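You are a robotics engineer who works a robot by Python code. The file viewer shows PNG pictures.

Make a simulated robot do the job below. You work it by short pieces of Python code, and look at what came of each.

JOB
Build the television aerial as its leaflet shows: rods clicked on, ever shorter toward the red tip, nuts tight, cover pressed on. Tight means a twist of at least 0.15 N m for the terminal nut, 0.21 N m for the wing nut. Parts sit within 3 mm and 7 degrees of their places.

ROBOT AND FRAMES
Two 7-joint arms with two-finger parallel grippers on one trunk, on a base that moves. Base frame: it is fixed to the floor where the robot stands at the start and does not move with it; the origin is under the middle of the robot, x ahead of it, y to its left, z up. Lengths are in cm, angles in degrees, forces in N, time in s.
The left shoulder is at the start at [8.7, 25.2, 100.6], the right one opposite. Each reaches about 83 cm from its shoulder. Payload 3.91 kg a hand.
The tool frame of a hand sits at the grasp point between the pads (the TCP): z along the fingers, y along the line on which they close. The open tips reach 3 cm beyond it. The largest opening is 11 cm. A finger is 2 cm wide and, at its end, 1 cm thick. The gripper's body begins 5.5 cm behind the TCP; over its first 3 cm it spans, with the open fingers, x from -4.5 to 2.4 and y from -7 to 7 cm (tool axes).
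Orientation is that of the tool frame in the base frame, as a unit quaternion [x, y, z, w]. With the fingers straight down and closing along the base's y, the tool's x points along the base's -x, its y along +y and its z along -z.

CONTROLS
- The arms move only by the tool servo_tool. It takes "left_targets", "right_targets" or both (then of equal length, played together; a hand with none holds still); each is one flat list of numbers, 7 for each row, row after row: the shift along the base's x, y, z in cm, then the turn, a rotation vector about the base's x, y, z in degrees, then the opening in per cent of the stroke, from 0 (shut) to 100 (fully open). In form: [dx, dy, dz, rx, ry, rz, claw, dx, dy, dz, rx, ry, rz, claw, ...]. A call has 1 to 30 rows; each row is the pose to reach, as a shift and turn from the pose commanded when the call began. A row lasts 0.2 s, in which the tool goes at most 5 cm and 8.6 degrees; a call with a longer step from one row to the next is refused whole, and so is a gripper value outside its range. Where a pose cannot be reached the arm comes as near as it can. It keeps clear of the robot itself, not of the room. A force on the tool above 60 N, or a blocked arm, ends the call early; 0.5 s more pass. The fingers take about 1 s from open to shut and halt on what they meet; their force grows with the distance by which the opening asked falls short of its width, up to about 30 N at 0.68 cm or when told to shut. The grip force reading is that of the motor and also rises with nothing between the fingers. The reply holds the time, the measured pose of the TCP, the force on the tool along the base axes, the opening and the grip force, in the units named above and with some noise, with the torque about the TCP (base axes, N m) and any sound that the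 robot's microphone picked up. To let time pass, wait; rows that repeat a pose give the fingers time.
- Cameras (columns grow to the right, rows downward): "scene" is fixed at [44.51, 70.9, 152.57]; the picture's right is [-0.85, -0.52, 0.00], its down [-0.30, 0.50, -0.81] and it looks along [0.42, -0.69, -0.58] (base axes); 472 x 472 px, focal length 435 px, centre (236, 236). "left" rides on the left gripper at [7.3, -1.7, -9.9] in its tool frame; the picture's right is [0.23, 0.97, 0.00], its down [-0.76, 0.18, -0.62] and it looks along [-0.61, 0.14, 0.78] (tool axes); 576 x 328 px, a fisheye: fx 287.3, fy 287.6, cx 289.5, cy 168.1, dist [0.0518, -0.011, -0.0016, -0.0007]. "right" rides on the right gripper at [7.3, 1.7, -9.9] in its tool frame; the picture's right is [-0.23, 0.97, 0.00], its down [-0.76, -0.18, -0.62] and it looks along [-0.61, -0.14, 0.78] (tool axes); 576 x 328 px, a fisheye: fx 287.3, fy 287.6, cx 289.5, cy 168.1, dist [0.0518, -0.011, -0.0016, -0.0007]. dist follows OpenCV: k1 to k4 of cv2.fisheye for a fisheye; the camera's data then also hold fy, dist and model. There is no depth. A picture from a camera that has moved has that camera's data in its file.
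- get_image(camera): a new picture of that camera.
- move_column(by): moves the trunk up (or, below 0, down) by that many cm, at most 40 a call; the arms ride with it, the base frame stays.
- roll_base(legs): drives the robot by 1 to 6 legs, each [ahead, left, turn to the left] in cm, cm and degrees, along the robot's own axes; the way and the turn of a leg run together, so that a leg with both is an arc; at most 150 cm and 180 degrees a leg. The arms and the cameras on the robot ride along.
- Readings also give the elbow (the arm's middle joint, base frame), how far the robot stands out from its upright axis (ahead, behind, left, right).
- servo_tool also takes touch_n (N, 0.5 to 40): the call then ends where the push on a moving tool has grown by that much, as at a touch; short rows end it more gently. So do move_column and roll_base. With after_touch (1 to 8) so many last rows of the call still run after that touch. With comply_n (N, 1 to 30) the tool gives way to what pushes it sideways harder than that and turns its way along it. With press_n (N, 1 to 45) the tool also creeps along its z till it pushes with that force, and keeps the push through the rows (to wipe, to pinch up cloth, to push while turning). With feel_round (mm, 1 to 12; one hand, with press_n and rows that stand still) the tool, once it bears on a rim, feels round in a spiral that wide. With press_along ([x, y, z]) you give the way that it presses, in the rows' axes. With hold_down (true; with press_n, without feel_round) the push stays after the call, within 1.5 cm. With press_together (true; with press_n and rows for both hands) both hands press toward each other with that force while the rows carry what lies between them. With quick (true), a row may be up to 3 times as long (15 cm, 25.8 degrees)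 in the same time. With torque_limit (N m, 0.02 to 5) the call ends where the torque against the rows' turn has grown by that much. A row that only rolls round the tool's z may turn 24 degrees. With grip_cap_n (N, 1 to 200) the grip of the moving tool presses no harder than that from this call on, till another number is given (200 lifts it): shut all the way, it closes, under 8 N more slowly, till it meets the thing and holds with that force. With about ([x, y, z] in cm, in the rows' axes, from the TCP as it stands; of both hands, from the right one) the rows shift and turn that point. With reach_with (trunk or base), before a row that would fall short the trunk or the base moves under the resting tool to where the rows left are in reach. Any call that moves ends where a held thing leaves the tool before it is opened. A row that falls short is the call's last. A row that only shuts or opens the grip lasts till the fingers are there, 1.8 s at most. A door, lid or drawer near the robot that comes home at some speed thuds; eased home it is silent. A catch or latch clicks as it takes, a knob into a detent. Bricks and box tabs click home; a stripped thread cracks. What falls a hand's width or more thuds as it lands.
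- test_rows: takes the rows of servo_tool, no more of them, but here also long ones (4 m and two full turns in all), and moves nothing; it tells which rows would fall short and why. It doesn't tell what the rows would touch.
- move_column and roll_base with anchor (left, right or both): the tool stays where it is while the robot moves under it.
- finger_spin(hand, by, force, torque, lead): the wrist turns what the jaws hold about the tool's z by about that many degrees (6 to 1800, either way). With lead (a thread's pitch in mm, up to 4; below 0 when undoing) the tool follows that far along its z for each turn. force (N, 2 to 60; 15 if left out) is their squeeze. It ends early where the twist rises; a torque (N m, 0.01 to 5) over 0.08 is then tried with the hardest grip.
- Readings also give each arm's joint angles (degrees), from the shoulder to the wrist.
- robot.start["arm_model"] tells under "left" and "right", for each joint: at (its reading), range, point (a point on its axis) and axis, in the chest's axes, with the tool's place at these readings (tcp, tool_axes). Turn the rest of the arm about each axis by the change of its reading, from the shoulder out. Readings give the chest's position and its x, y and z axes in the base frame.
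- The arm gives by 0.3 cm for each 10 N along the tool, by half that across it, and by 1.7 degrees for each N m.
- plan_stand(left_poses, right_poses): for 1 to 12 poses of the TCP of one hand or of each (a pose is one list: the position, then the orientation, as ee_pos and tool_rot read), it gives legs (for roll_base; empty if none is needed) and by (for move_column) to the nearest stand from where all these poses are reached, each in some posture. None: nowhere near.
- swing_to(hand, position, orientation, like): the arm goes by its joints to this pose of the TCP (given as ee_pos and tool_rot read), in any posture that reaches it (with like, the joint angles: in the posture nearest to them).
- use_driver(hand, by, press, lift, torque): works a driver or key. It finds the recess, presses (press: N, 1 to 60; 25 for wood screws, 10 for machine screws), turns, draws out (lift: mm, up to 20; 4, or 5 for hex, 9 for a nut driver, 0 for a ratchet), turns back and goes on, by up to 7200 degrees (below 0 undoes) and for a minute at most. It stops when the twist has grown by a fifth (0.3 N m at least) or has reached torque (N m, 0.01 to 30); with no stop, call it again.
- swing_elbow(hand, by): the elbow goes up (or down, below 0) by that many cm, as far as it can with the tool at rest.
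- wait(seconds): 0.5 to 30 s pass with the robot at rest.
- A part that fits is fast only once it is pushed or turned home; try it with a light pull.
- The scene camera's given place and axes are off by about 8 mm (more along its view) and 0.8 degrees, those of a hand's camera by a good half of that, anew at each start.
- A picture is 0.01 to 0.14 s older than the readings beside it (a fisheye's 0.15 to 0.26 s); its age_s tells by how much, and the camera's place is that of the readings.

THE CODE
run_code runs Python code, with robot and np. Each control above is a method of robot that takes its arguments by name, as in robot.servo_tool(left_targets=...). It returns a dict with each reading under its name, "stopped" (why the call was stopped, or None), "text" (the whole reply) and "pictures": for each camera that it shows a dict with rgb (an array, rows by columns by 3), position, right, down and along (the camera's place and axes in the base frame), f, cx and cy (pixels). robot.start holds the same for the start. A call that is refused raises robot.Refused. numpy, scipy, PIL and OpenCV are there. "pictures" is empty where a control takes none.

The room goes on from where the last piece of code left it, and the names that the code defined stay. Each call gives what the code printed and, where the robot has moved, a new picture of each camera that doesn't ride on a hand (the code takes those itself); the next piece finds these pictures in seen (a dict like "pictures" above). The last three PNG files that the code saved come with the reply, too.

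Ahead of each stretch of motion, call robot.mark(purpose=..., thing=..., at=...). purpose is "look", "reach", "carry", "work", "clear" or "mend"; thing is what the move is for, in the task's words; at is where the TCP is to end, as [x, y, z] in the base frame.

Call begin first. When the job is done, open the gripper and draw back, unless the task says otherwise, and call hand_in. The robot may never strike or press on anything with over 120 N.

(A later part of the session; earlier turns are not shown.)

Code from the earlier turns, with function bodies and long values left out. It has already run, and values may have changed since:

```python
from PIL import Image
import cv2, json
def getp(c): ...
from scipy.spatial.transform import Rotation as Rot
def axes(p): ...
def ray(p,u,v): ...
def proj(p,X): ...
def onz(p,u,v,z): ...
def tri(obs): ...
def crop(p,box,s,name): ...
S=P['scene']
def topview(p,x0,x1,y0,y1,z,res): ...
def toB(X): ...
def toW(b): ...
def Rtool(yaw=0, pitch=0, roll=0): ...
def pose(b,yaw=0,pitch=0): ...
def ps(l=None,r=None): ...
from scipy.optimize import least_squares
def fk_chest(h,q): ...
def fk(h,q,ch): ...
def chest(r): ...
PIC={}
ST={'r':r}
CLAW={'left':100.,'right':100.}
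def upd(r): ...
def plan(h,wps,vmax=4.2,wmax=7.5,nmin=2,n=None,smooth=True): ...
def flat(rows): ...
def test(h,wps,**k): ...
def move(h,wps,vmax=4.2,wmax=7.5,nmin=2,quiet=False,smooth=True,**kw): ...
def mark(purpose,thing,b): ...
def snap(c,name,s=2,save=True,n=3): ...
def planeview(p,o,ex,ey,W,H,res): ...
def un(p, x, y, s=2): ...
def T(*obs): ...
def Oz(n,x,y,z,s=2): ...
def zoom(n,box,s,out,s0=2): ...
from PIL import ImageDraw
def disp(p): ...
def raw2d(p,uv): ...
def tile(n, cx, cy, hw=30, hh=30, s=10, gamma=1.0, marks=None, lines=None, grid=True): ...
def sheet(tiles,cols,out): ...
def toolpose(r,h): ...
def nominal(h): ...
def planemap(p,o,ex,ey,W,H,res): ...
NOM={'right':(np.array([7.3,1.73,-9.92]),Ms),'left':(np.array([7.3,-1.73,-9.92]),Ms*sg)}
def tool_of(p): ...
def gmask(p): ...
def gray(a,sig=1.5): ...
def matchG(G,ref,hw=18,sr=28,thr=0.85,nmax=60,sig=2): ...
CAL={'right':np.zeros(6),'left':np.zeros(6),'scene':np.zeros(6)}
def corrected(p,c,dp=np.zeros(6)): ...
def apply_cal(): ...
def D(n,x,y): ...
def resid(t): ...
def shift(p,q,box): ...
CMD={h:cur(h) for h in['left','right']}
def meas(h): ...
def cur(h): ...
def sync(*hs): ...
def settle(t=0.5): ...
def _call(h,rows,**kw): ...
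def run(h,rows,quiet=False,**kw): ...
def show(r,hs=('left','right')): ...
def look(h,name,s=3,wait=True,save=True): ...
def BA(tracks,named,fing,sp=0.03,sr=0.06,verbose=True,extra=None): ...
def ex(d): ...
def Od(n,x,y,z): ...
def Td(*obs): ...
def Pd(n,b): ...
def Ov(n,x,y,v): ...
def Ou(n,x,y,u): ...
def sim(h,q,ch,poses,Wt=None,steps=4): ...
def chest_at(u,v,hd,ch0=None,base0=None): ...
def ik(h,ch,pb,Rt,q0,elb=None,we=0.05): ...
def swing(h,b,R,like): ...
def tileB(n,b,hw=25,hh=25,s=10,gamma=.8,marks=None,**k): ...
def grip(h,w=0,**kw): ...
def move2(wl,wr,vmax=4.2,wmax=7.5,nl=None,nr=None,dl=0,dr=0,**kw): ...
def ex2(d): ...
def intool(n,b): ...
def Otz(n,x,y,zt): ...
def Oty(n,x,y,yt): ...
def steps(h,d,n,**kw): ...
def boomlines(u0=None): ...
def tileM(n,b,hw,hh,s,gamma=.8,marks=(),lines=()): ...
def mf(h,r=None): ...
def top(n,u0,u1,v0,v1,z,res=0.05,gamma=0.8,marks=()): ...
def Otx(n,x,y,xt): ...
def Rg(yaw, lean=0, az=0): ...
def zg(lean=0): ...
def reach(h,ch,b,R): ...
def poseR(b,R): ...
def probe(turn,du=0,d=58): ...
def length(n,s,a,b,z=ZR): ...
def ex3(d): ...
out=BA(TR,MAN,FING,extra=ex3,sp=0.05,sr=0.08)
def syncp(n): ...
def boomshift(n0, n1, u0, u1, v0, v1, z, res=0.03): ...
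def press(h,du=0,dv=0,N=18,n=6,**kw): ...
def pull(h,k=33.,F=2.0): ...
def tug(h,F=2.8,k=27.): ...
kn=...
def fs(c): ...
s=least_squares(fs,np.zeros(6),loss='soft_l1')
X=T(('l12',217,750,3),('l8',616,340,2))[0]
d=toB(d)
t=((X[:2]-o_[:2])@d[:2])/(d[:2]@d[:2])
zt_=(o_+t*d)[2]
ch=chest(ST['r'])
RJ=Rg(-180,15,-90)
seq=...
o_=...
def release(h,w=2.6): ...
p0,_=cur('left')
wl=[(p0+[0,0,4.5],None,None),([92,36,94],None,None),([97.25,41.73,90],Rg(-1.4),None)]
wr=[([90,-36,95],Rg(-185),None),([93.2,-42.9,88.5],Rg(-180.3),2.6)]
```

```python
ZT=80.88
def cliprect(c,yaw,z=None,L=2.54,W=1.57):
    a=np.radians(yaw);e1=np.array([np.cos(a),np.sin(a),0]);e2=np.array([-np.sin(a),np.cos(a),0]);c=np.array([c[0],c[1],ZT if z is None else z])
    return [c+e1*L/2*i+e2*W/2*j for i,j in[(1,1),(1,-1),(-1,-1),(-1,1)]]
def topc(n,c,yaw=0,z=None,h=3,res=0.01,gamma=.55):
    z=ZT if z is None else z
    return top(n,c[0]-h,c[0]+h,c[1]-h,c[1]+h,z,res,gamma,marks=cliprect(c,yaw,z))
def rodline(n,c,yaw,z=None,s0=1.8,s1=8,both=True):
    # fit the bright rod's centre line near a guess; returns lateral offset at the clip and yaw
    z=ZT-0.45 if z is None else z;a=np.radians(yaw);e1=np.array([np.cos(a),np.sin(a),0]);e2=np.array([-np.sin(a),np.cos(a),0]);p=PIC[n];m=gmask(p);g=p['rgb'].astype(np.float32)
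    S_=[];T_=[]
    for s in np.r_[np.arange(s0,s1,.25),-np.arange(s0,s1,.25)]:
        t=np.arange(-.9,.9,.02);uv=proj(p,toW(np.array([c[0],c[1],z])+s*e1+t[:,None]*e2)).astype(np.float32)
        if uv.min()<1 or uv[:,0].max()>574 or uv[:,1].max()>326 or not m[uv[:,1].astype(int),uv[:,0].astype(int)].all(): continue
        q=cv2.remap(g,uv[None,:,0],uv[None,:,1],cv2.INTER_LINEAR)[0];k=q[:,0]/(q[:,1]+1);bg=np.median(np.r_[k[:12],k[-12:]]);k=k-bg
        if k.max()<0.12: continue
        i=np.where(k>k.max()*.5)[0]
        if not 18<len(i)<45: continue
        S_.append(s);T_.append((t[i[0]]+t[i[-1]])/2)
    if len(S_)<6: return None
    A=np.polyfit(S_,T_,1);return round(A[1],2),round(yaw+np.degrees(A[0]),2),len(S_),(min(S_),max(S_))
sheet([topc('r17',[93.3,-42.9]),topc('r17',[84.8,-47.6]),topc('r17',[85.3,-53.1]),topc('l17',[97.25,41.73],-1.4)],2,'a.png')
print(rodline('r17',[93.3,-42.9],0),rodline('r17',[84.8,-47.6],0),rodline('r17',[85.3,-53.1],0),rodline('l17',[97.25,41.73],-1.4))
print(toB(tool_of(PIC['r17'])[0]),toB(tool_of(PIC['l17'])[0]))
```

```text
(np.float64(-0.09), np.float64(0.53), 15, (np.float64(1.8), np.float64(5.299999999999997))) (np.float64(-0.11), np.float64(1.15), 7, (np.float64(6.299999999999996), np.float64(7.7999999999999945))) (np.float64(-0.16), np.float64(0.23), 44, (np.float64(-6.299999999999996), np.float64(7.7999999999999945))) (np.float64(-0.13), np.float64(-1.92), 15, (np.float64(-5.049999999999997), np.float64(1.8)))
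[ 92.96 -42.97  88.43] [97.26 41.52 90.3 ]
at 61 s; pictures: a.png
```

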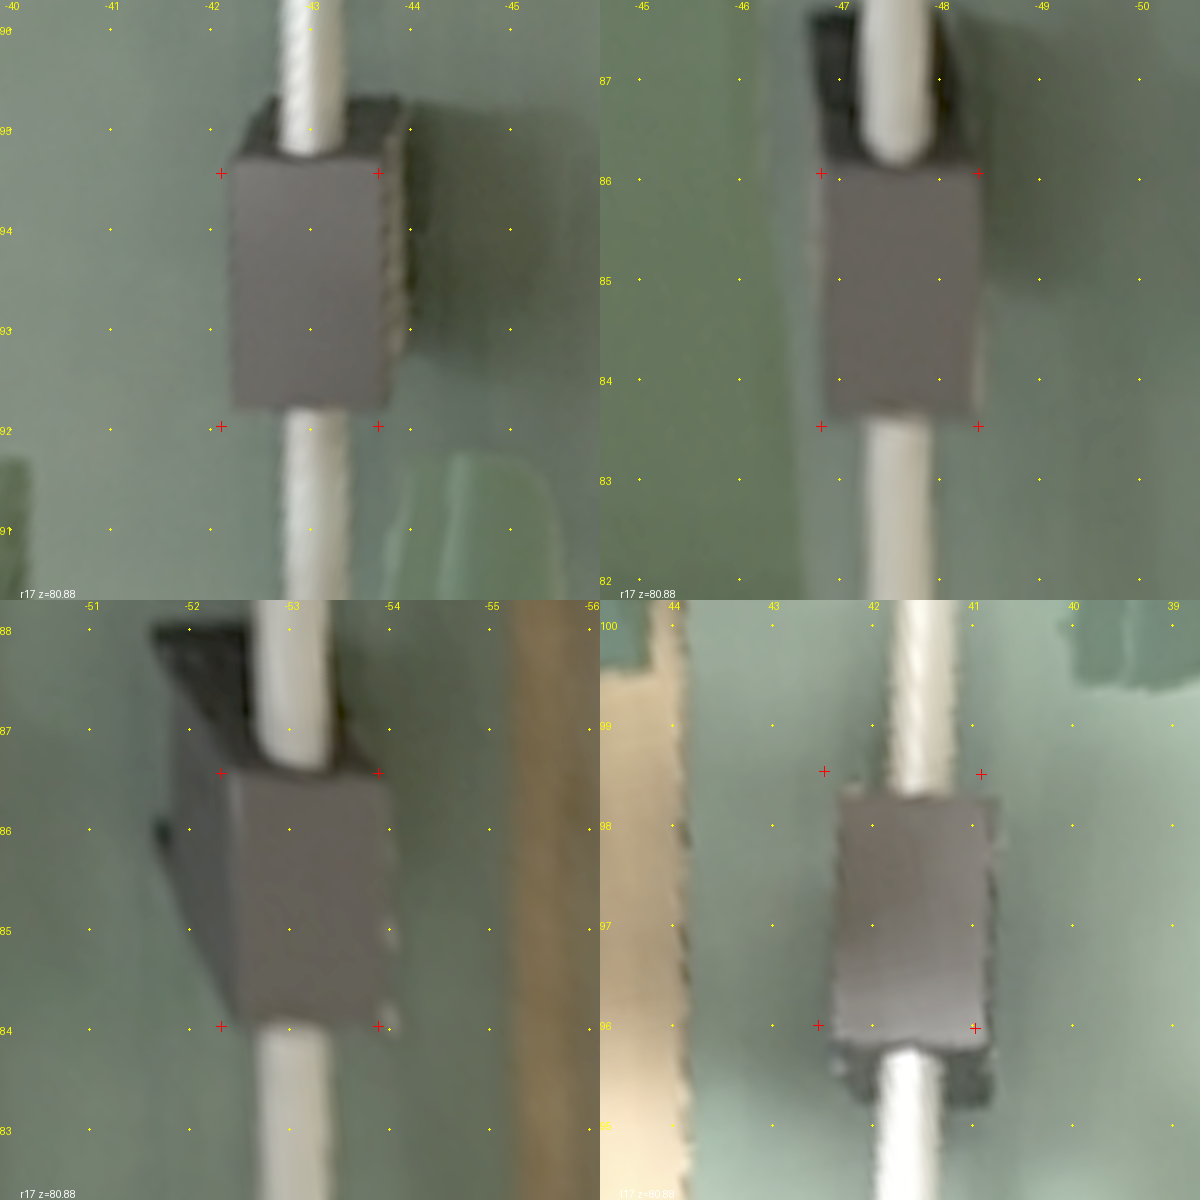

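```python
PEG={1:np.array([85.66,27.59]),2:np.array([85.69,23.36])}
for k in range(3,13): PEG[k]=np.array([85.82+(k-3)*0.029,7.9-(k-3)*4.097])
ZP=85.98
def quiet_extra(r): return [l for l in r['text'].split('\n') if not any(l.startswith(x) for x in ['time_s','left_','right_','trunk travel','robot x','stands out','chest ','left joints','right joints'])]
def _call(h,rows,**kw):
    r=upd(robot.servo_tool(**{h+'_targets':flat(rows)},**kw));b=rows[-1];CLAW[h]=b[6]
    if r['stopped'] or 'press_n' in kw or 'comply_n' in kw: sync(h)
    else: CMD[h]=(CMD[h][0]+toB(b[:3]),Rot.from_rotvec(np.radians(b[3:6]))*CMD[h][1])
    e=quiet_extra(r)
    if e: print('>>',e)
    return r
def handview(n,zt=1.9,h=2.2,res=0.008,gamma=.5,rect=(1.27,.785),c=(0,0)):
    p=PIC[n];e,R=tool_of(p);xs=np.arange(-h,h,res);A,B=np.meshgrid(xs,xs[::-1],indexing='ij')
    uv=proj(p,e+np.stack([A,B,np.full_like(A,zt)],-1)@R.T).astype(np.float32)
    a=cv2.remap(p['rgb'],uv[...,0],uv[...,1],cv2.INTER_CUBIC);im=Image.fromarray((255*(a/255.)**gamma).astype(np.uint8));d=ImageDraw.Draw(im)
    for i in(-1,1):
        for j in(-1,1):
            X,Y=(h-c[1]-j*rect[1])/res,(h+c[0]+i*rect[0])/res;d.line([X-6,Y,X+6,Y],fill=(255,0,0));d.line([X,Y-6,X,Y+6],fill=(255,0,0))
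    d.text((5,im.height-12),f'{n} tool z={zt}; down=+x, left=+y; 0.1cm={0.1/res:.1f}px',fill=(255,255,255));return im
def pegview(n,k,h=1.1,res=0.004):
    c=PEG[k];im=top(n,c[0]-h,c[0]+h,c[1]-h,c[1]+h,ZP,res,0.6,marks=[c]);d=ImageDraw.Draw(im);m=h/res;r_=0.3/res;d.ellipse([m-r_,m-r_,m+r_,m+r_],outline=(255,0,0));d.text((100,im.height-12),f'peg{k} 0.1cm=25px',fill=(255,255,255));return im
def pick(h,n,c,yaw,base_yaw,z=None):
    syncp(n);g=np.array([c[0],c[1],(ZT if z is None else z)+1.88])
    r=move(h,[(g,Rg(base_yaw+yaw),None)],vmax=2.0,quiet=True);r=grip(h);show(r,(h,));return r
mark('reach','longest black rod',[93.46,-42.98,82.76])
pick('right','r17',[93.46,-42.98],0.5,-180)
assert 1.35<ST['r']['right_width']<1.65
p0,_=cur('right');k=3
mark('carry','longest black rod',[*PEG[k],88.9])
r=move('right',[(p0+[0,0,5],None,None),([92,-38,93],None,None),([86.3,PEG[k][1]-6,93.3],None,None),([*PEG[k],90.5],Rg(-179.6),None)],quiet=True)
look('right','r18');show(ST['r'],('right',));print(toB(tool_of(PIC['r18'])[0]))
sheet([handview('r18'),pegview('r18',4),pegview('r18',5)],3,'a.png')
```

```text
t 62.8 stopped None base [44.28, 5.71, -33.8] out [79.3, 32.0, 64.9, 44.2]
right B [ 93.53 -42.9   82.81] z [-0.004, -0.002, -1.0] y [0.008, -1.0, 0.002] F [ 0.51 -0.01  0.2 ] M [-0.01 -0.02 -0.02] w 1.55 g 29.6 q [126.2, 27.5, -88.1, 47.1, -91.3, 92.3, -4.8] elb [ 63.38 -37.44 100.77]
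t 67.3 stopped None base [44.28, 5.71, -33.8] out [51.8, 32.0, 64.9, 31.4]
right B [85.95  7.91 90.59] z [-0.004, -0.002, -1.0] y [0.008, -1.0, 0.002] F [ 0.07 -0.39  0.2 ] M [0.02 0.01 0.  ] w 1.55 g 29.8 q [135.9, -7.6, -85.7, 84.5, -79.6, 94.1, 68.5] elb [ 72.24 -19.6  106.96]
[86.09  7.95 90.54]
at 67 s; pictures: scene, r18.png, a.png
```

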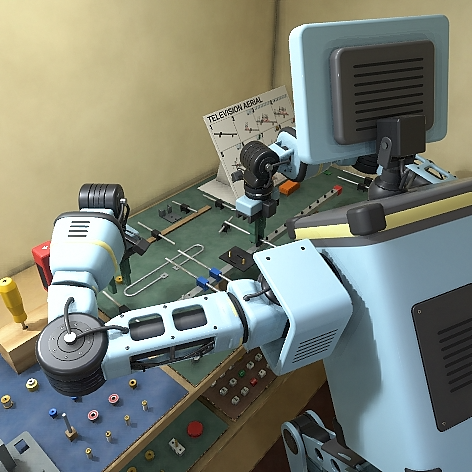

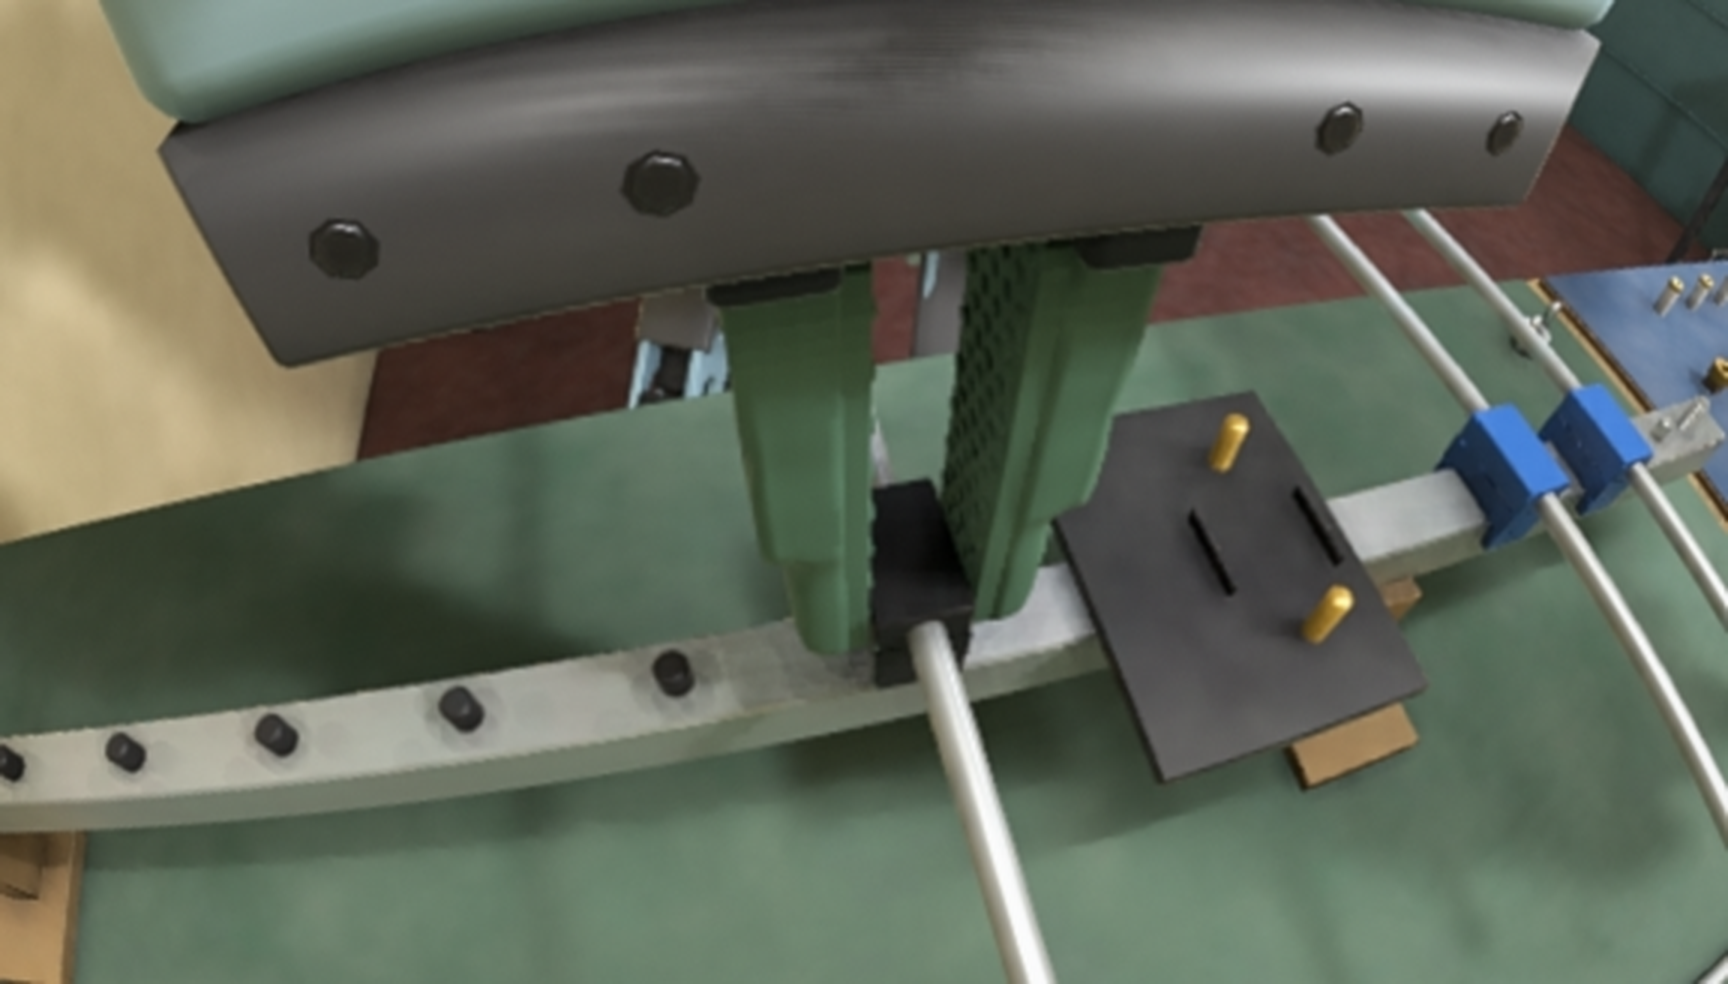

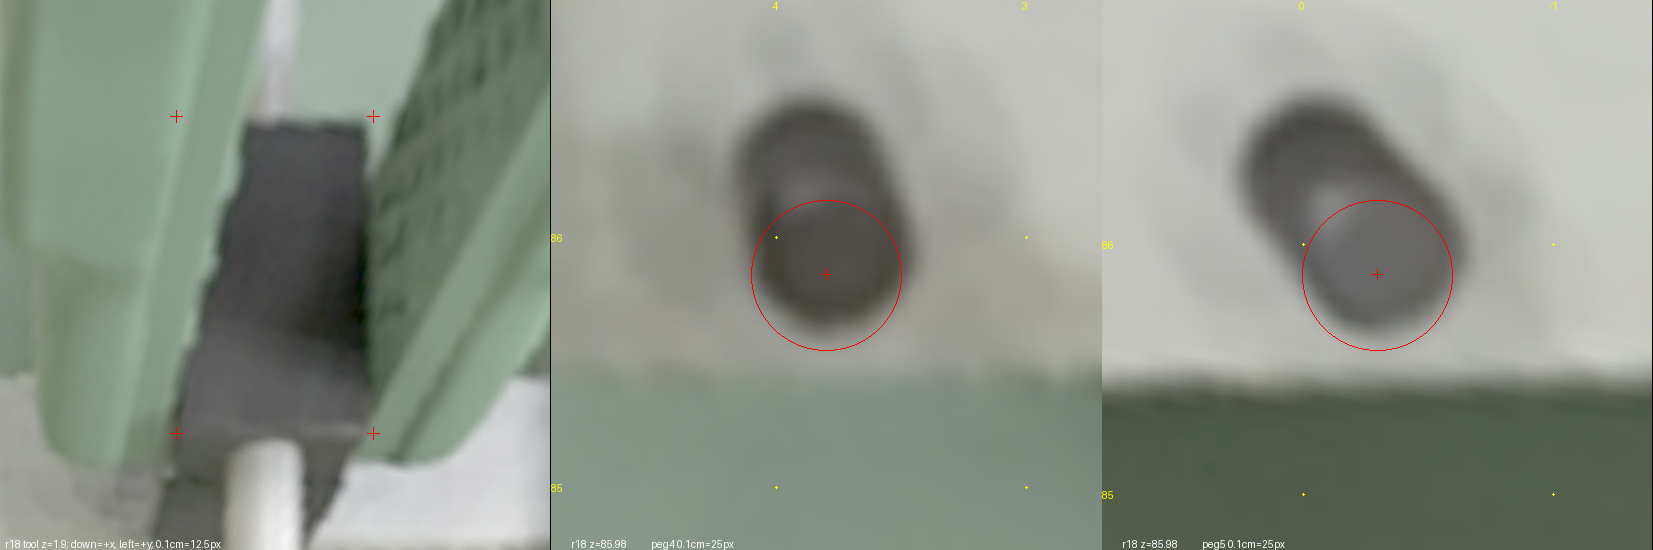

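```python
def seat(h,n,k,dpeg,cx=0.0,zt=1.9,N=16,thing='rod'):
    e,R=tool_of(PIC[n]);clip=toB(e+R@np.array([cx,0,zt+1.6]));tgt=PEG[k]+np.array(dpeg)
    d=np.r_[tgt-clip[:2],ZP+0.35-clip[2]];print('corr',d)
    mark('work',thing,[*PEG[k],88.9])
    dw=toW(d);run(h,[list(dw*np.array([1,1,.45]))+[0,0,0,0],list(dw*np.array([1,1,.9]))+[0,0,0,0],list(dw)+[0,0,0,0]],quiet=True)
    r=press(h,0,0,N=N,n=6)
    if 'snap' in r['text'] and 'pop' not in r['text']:
        z0=meas(h)[0][2]
        run(h,[[0,0,z,0,0,0,0] for z in(0.3,0.45,0.45,0.45)],quiet=True);print('eased',mf(h))
        r=tug(h);ok='pop' not in r['text'] and mf(h)[2]<-1.0 and abs(meas(h)[0][2]-z0)<0.2
        print('OK' if ok else 'CHECK');return ok
    print('NO SNAP');return False
ok=seat('right','r18',3,(0.08,-0.03),thing='longest black rod')
```

```text
corr [-0.16 -0.07 -0.71]
t 69.7 stopped None base [44.28, 5.71, -33.8] out [51.5, 32.0, 64.9, 31.4]
right B [85.79  7.87 89.52] z [0.004, -0.002, -1.0] y [0.006, -1.0, 0.002] F [-0.98 -0.17 15.3 ] M [-0.02 -0.12 -0.04] w 1.55 g 30.2 q [135.0, -7.2, -86.5, 85.8, -80.7, 93.0, 69.2] elb [ 72.51 -19.99 106.36]
meanF [-0.93 -0.8  12.81]
NO SNAP
at 70 s; pictures: scene
```

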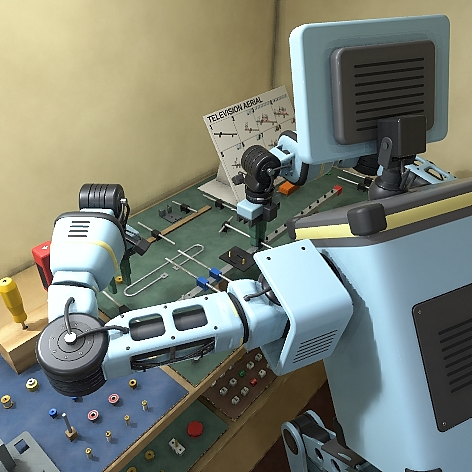

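```python
look('right','r19',save=False);show(ST['r'],('right',));print(toB(tool_of(PIC['r19'])[0]),mf('right'))
sheet([handview('r19'),pegview('r19',4),pegview('r19',5)],3,'a.png')
sheet([tile('r19',300,205,45,35,9,gamma=.5),tile('r9',300,205,45,35,9,gamma=.5)],2,'b.png')
```

```text
t 70.2 stopped None base [44.28, 5.71, -33.8] out [51.5, 32.0, 64.9, 31.4]
right B [85.79  7.87 89.52] z [0.004, -0.002, -1.0] y [0.006, -1.0, 0.002] F [-0.68 -0.73 14.8 ] M [ 0.02 -0.12  0.04] w 1.55 g 29.6 q [135.0, -7.2, -86.5, 85.8, -80.7, 93.0, 69.2] elb [ 72.51 -19.99 106.36]
[85.76  8.03 89.73] [-0.78 -1.07 15.65]
at 70 s; pictures: scene, a.png, b.png
```

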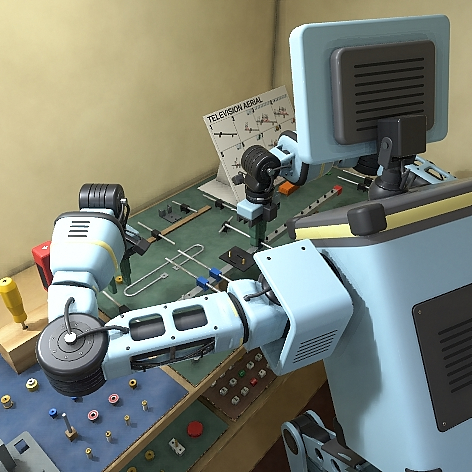

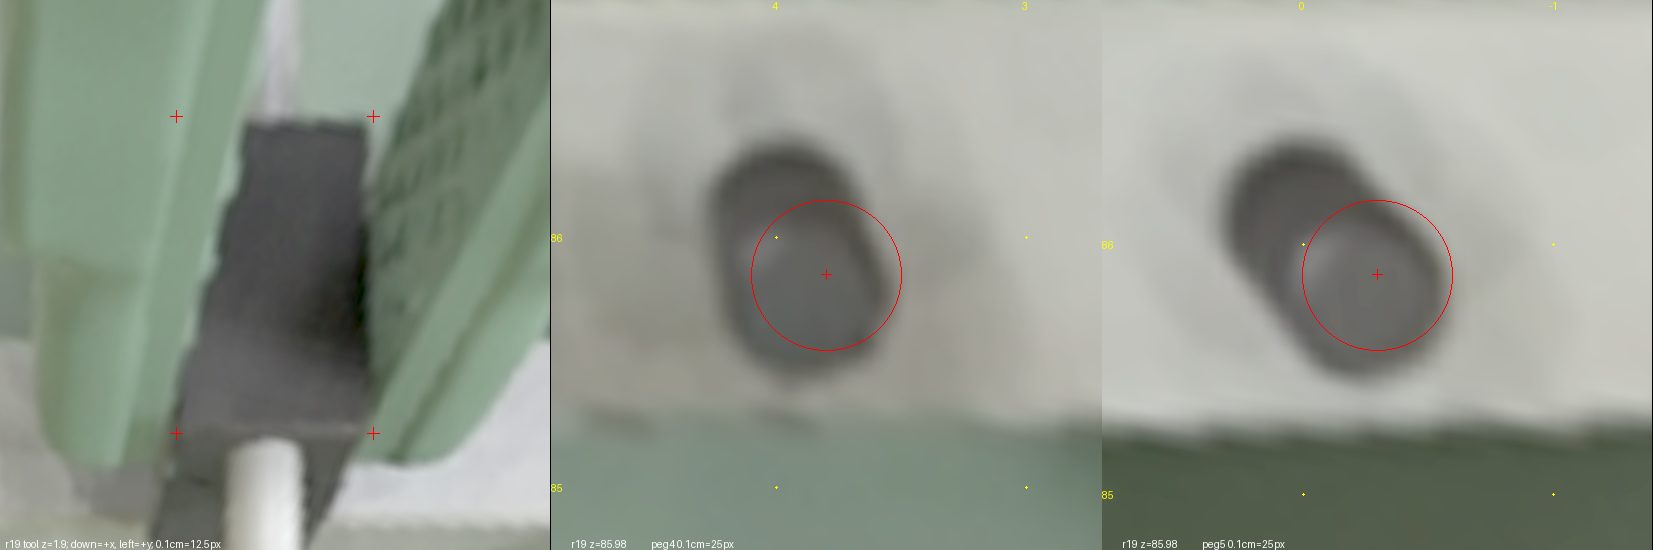

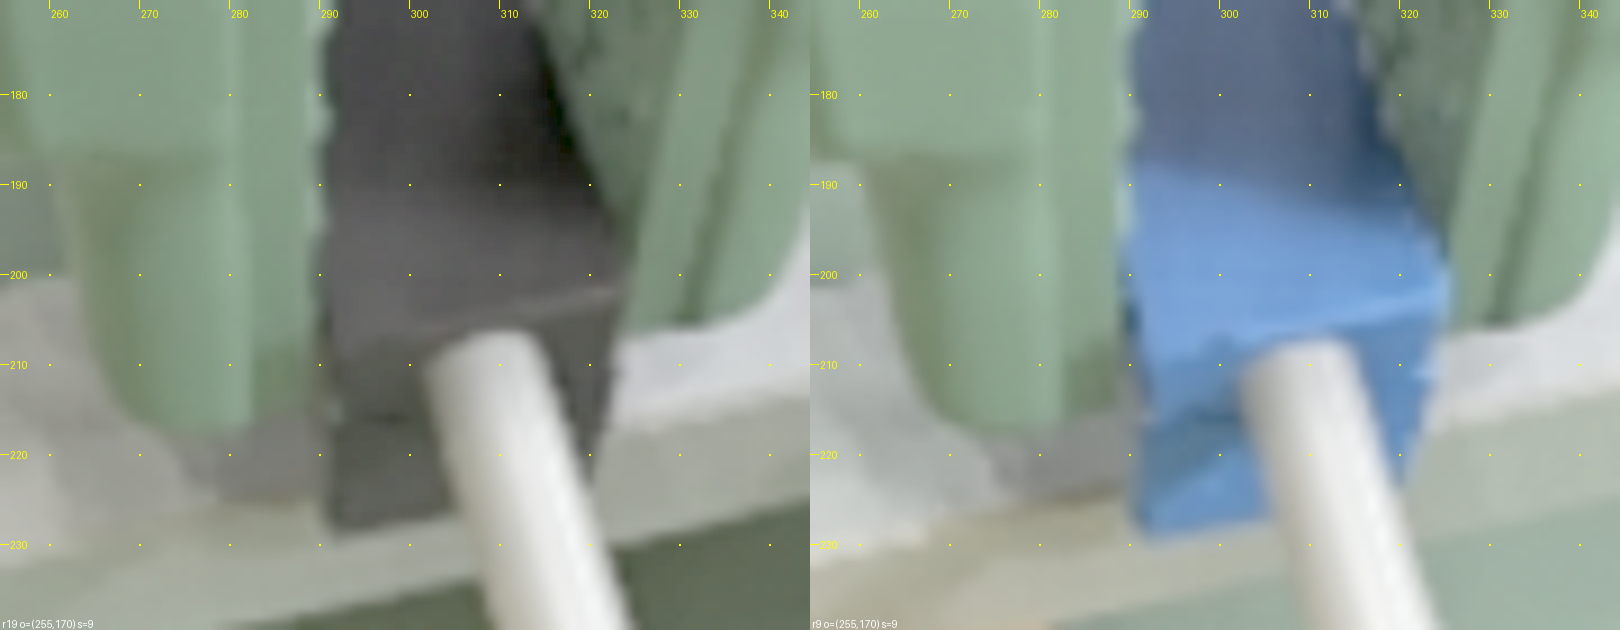

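```python
r=run('right',[[0,0,0,0,0,0,0]]*4,press_n=16,feel_round=2);print(mf('right'))
```

```text
>> ['the right tool went since the first touch: [0.12, -0.09, -0.67]', 'heard: snap', 'stopped in row 4 (right hand): it sank and bears again, or is held from two sides; the commanded pose is now the measured one']
t 73.7 stopped stopped in row 4 (right hand): it sank and bears again, or is held from two sides; the commanded pose is now the measured one base [44.28, 5.71, -33.8] out [51.9, 32.0, 64.9, 31.3]
right B [85.88  7.82 88.91] z [-0.011, 0.009, -1.0] y [0.004, -1.0, -0.009] F [0.68 0.73 0.4 ] M [-0.09  0.06  0.  ] w 1.55 g 29.7 q [134.2, -7.1, -86.8, 85.5, -80.7, 92.6, 68.9] elb [ 72.31 -19.86 105.54]
[0.41 0.52 8.55]
at 74 s; pictures: scene
```

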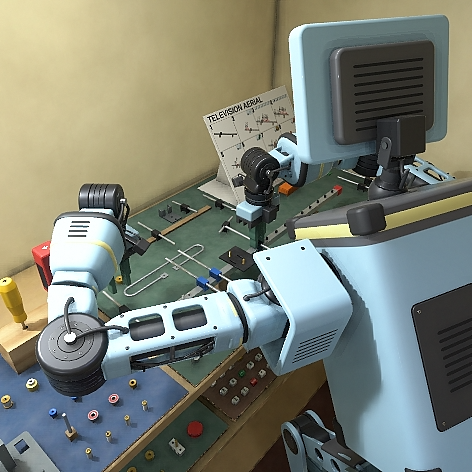

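```python
def tug(h,F=2.8,k=26.,f=None):
    f=ST['r'][h+'_ft_force'][2] if f is None else f;z0=meas(h)[0][2];up=(f+F)/k
    r=run(h,[[0,0,up,0,0,0,CLAW[h]]]*3,quiet=True);rose=meas(h)[0][2]-z0;print('tug',mf(h),'rose',round(rose,2),'z',meas(h)[0][2]);sync(h)
    return 'pop' not in r['text'] and mf(h)[2]<-0.8 and rose<0.2
ok=tug('right',f=0.3);print(ok)
if ok:
    mark('clear','longest black rod',[*PEG[3],93]);release('right');p0,_=cur('right')
    RJ=Rg(-179.7,15,-89.7);zt=toB(RJ.apply([0,0,1]));GJ=np.array([85.3,-53.2,ZT-0.62])-2.35*zt
    mark('reach','second black rod',GJ)
    r=move('right',[(p0+[0,0,3.5],None,None),([85.7,0,93.5],None,None),([85.3,-42,92.5],Rg(-179.7,12,-90),None),(GJ-5.5*zt,RJ,2.8)],quiet=True)
    look('right','r20');show(ST['r'],('right',));print(toB(tool_of(PIC['r20'])[0]))
    sheet([topc('r20',[85.3,-53.2]),topc('r20',[84.9,-47.62])],2,'a.png');print(rodline('r20',[85.3,-53.2],0))
```

```text
>> ['heard: pop']
tug [-0.49  0.6   0.3 ] rose 0.17 z 89.08
False
at 74 s; pictures: scene
```

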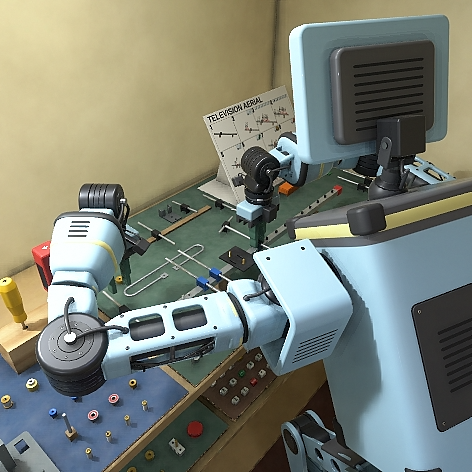

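```python
mark('mend','longest black rod',[*PEG[3],88.9])
p0,R0=meas('right');Rt=Rg(-179.6);rv=np.degrees((Rt*R0.inv()).as_rotvec());d=3.5*(R0.apply([0,0,1])-Rt.apply([0,0,1]));print(rv,d)
r=run('right',[list(d)+list(rv)+[0]]*6,press_n=16);print(mf('right'))
run('right',[[0,0,z,0,0,0,0] for z in(0.3,0.45,0.45,0.45)]);print('eased',mf('right'))
```

```text
[-0.61 -0.41  0.16] [-0.02  0.04  0.  ]
>> ['heard: snap']
t 75.8 stopped None base [44.28, 5.71, -33.8] out [51.8, 32.0, 64.9, 31.4]
right B [85.99  7.88 88.93] z [-0.003, 0.006, -1.0] y [0.004, -1.0, -0.006] F [-0.45  0.83 14.9 ] M [0.04 0.22 0.01] w 1.55 g 29.8 q [134.2, -7.0, -86.9, 85.8, -81.1, 92.4, 69.0] elb [ 72.43 -20.   105.81]
[-0.92  0.85 14.95]
t 76.7 stopped None base [44.28, 5.71, -33.8] out [51.8, 32.0, 64.9, 31.3]
right B [85.99  7.88 88.93] z [-0.002, 0.004, -1.0] y [0.004, -1.0, -0.004] F [-0.34 -0.36  6.8 ] M [0.03 0.1  0.  ] w 1.55 g 29.9 q [134.2, -7.0, -86.9, 85.9, -81.1, 92.4, 69.1] elb [ 72.43 -20.   105.81]
eased [-0.1   0.04  6.81]
at 77 s; pictures: scene
```

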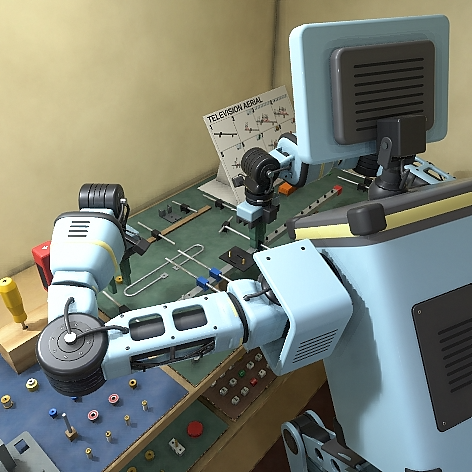

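```python
ok=tug('right',F=1.8,k=24,f=6.8);print(ok);show(ST['r'],('right',))
```

```text
tug [-1.73  1.93 -0.44] rose 0.0 z 88.93
False
t 77.4 stopped None base [44.28, 5.71, -33.8] out [51.8, 32.0, 64.9, 31.3]
right B [85.99  7.88 88.93] z [-0.002, 0.004, -1.0] y [0.004, -1.0, -0.004] F [-1.97  3.11  0.  ] M [0.11 0.04 0.  ] w 1.55 g 30.5 q [134.3, -7.0, -86.9, 85.9, -81.1, 92.4, 69.1] elb [ 72.43 -20.   105.81]
at 77 s; pictures: scene
```

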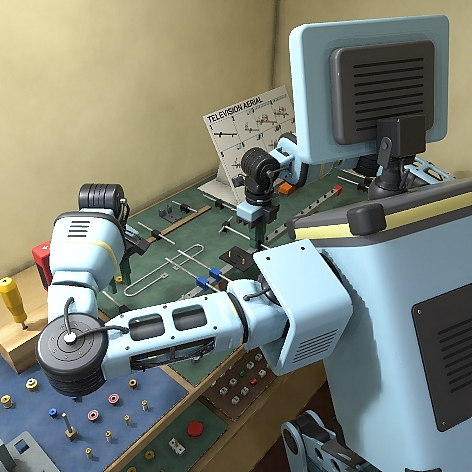

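```python
ok=tug('right',F=2.0,k=22,f=-0.4);print(ok)
if ok:
    mark('clear','longest black rod',[*PEG[3],93]);release('right');p0,_=cur('right')
    RJ=Rg(-179.7,15,-89.7);zt=toB(RJ.apply([0,0,1]));GJ=np.array([85.3,-53.2,ZT-0.62])-2.35*zt
    mark('reach','second black rod',GJ)
    r=move('right',[(p0+[0,0,3.5],None,None),([85.7,0,93.5],None,None),([85.3,-42,92.5],Rg(-179.7,12,-90),None),(GJ-5.5*zt,RJ,2.8)],quiet=True)
    look('right','r20');show(ST['r'],('right',));print(toB(tool_of(PIC['r20'])[0]))
    sheet([topc('r20',[85.3,-53.2]),topc('r20',[84.9,-47.62])],2,'a.png');print(rodline('r20',[85.3,-53.2],0))
```

```text
tug [-2.03  2.43 -1.92] rose 0.0 z 88.93
True
t 83.8 stopped None base [44.28, 5.71, -33.8] out [73.8, 31.9, 64.9, 53.1]
right B [ 85.34 -51.14  87.82] z [0.0, -0.265, -0.964] y [0.009, -0.964, 0.265] F [-0.5   0.52 -0.1 ] M [-0.03 -0.01 -0.01] w 2.83 g 0.1 q [131.6, 45.0, -92.0, 69.0, -101.9, 93.8, -1.5] elb [ 54.62 -43.36 103.82]
[ 85.33 -51.05  87.88]
(np.float64(-0.0), np.float64(0.39), 16, (np.float64(1.8), np.float64(5.549999999999996)))
at 84 s; pictures: scene, r20.png, a.png
```

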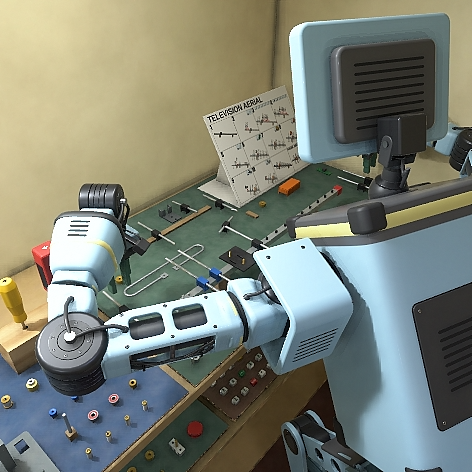

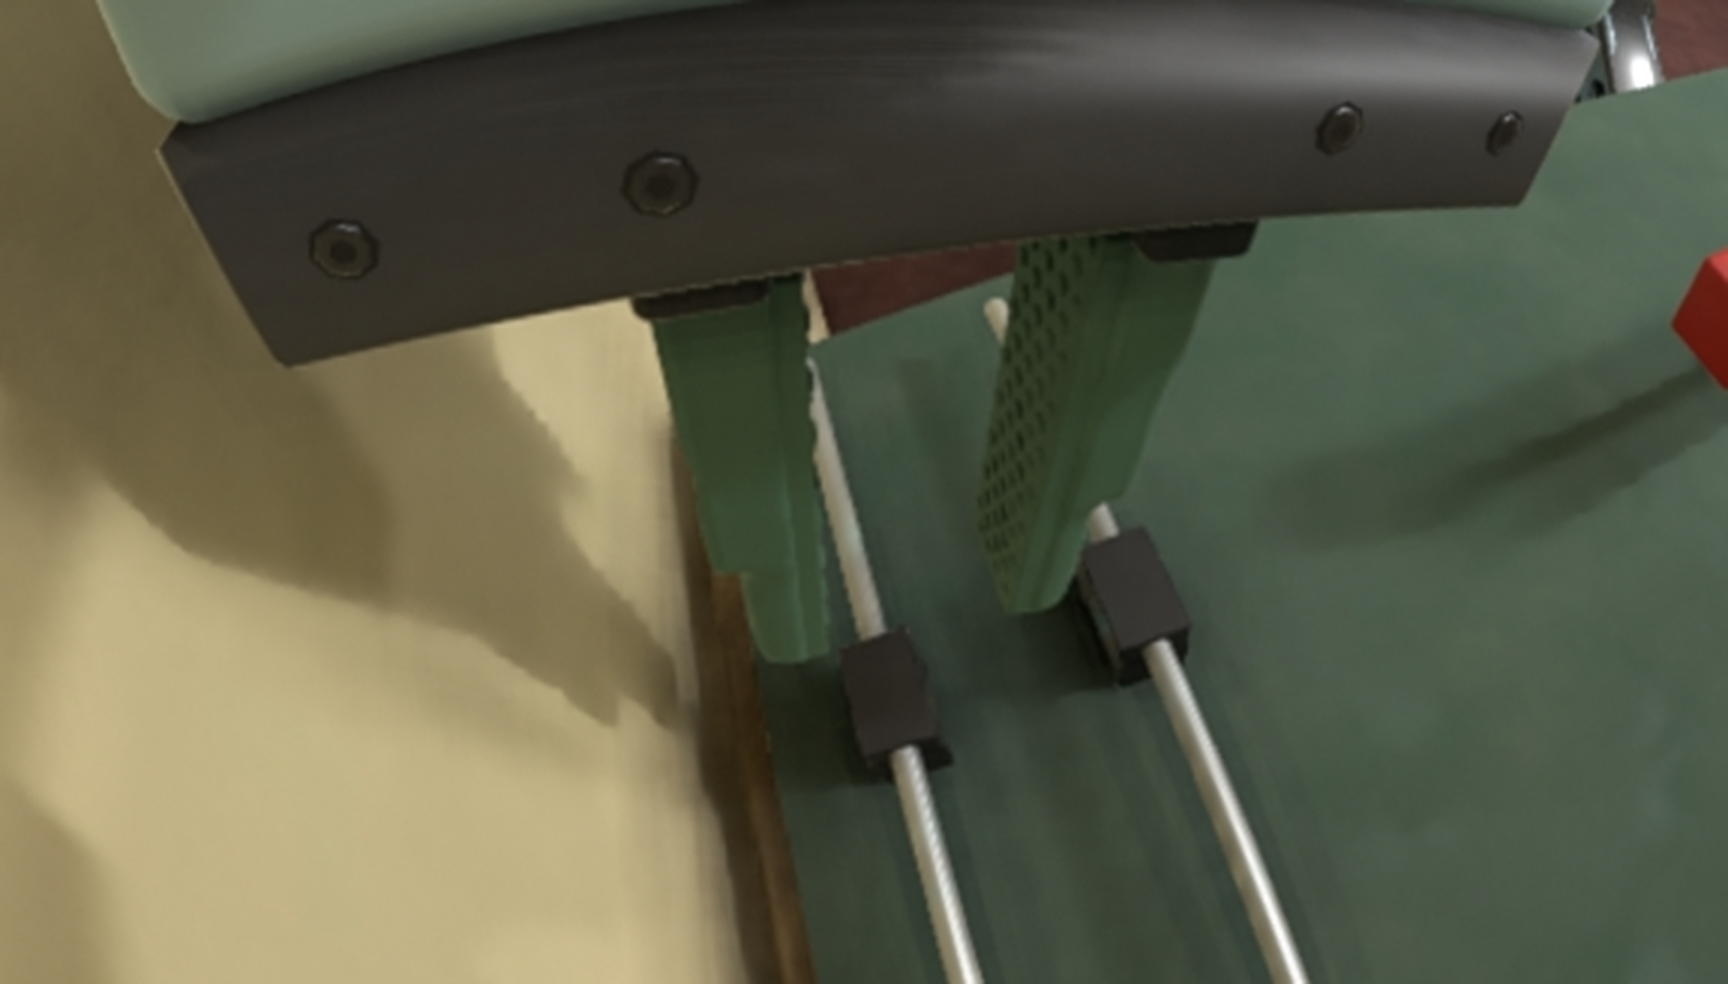

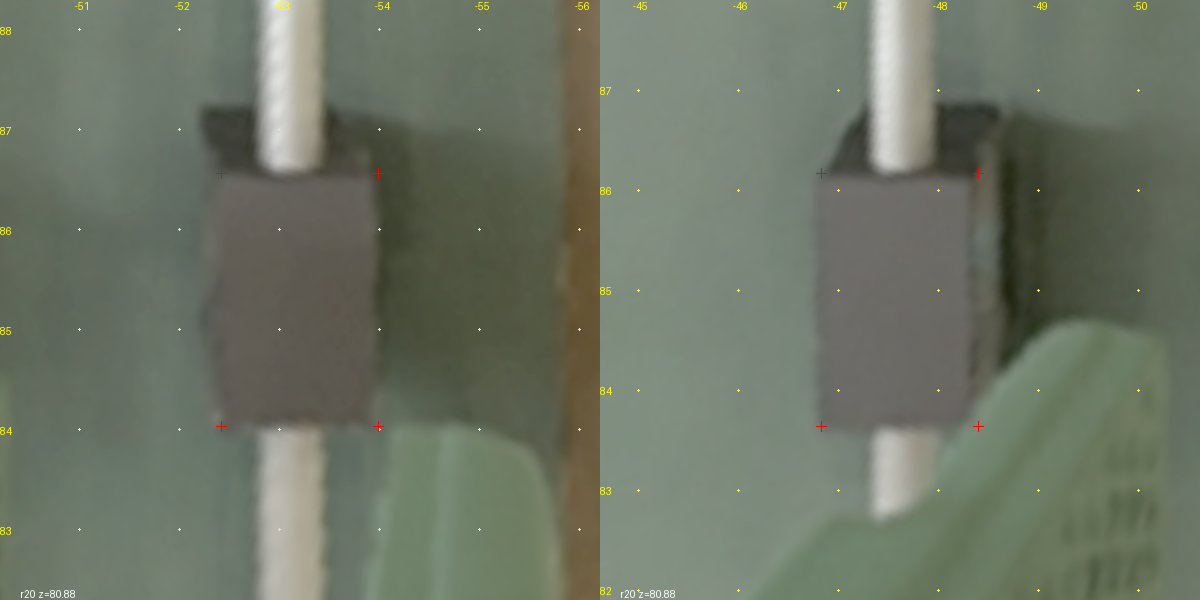

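```python
def look(h,name,s=3,wait=True,save=True):
    if wait: settle()
    p=snap(h,name,s=s,save=save,n=3)
    # blend the picture's own pose with the reading's (both are noisy)
    e1,R1=tool_of(p);e2,R2=toolpose(ST['r'],h);e=(e1+e2)/2;R=Rot.from_matrix([R1,R2]).mean().as_matrix();t,M=NOM[h]
    p['position']=e+R@t;p['right'],p['down'],p['along']=M@R.T
    apply_cal();print(name,'tool',toB(e),'pic-read',toB(e1-e2));return p
syncp('r20');GJ=np.array([85.3,-53.17,ZT-0.62])-2.35*zt
r=move('right',[(GJ,RJ,None)],vmax=2.0,quiet=True);r=grip('right');show(r,('right',))
assert 1.35<ST['r']['right_width']<1.65
zg=meas('right')[0][2];ztJ=(zg-78.68-0.263*0.78)/0.965-2.2;print('clip top in tool',ztJ)
p0,_=cur('right');k=4
mark('carry','second black rod',[*PEG[k],88.9])
r=move('right',[(p0-4.5*zt,None,None),([85.4,-45,93],Rg(-179.7,9,-90),None),([85.8,PEG[k][1]-6,93.3],Rg(-179.6),None),([*PEG[k],90.4],None,None)],quiet=True)
look('right','r21');show(ST['r'],('right',))
sheet([handview('r21',ztJ),pegview('r21',5),pegview('r21',6)],3,'a.png')
```

```text
t 85.7 stopped None base [44.28, 5.71, -33.8] out [74.3, 31.9, 64.9, 53.3]
right B [ 85.08 -52.67  82.61] z [0.01, -0.258, -0.966] y [0.008, -0.966, 0.258] F [ 0.03  0.41 -0.6 ] M [ 0.    0.   -0.01] w 1.52 g 29.6 q [126.5, 45.6, -92.5, 66.9, -103.3, 87.9, -2.7] elb [ 54.54 -43.51 101.67]
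clip top in tool 1.65995854922279
r21 tool [85.94  3.65 90.29] pic-read [-0.02 -0.15 -0.02]
t 90.5 stopped None base [44.28, 5.71, -33.8] out [53.4, 31.9, 64.9, 30.8]
right B [85.95  3.72 90.3 ] z [0.0, -0.002, -1.0] y [0.006, -1.0, 0.002] F [0.89 0.16 0.2 ] M [-0.02 -0.   -0.01] w 1.52 g 30.3 q [134.2, -0.8, -85.5, 89.8, -81.1, 94.4, 66.9] elb [ 71.16 -23.28 106.41]
at 90 s; pictures: scene, r21.png, a.png
```

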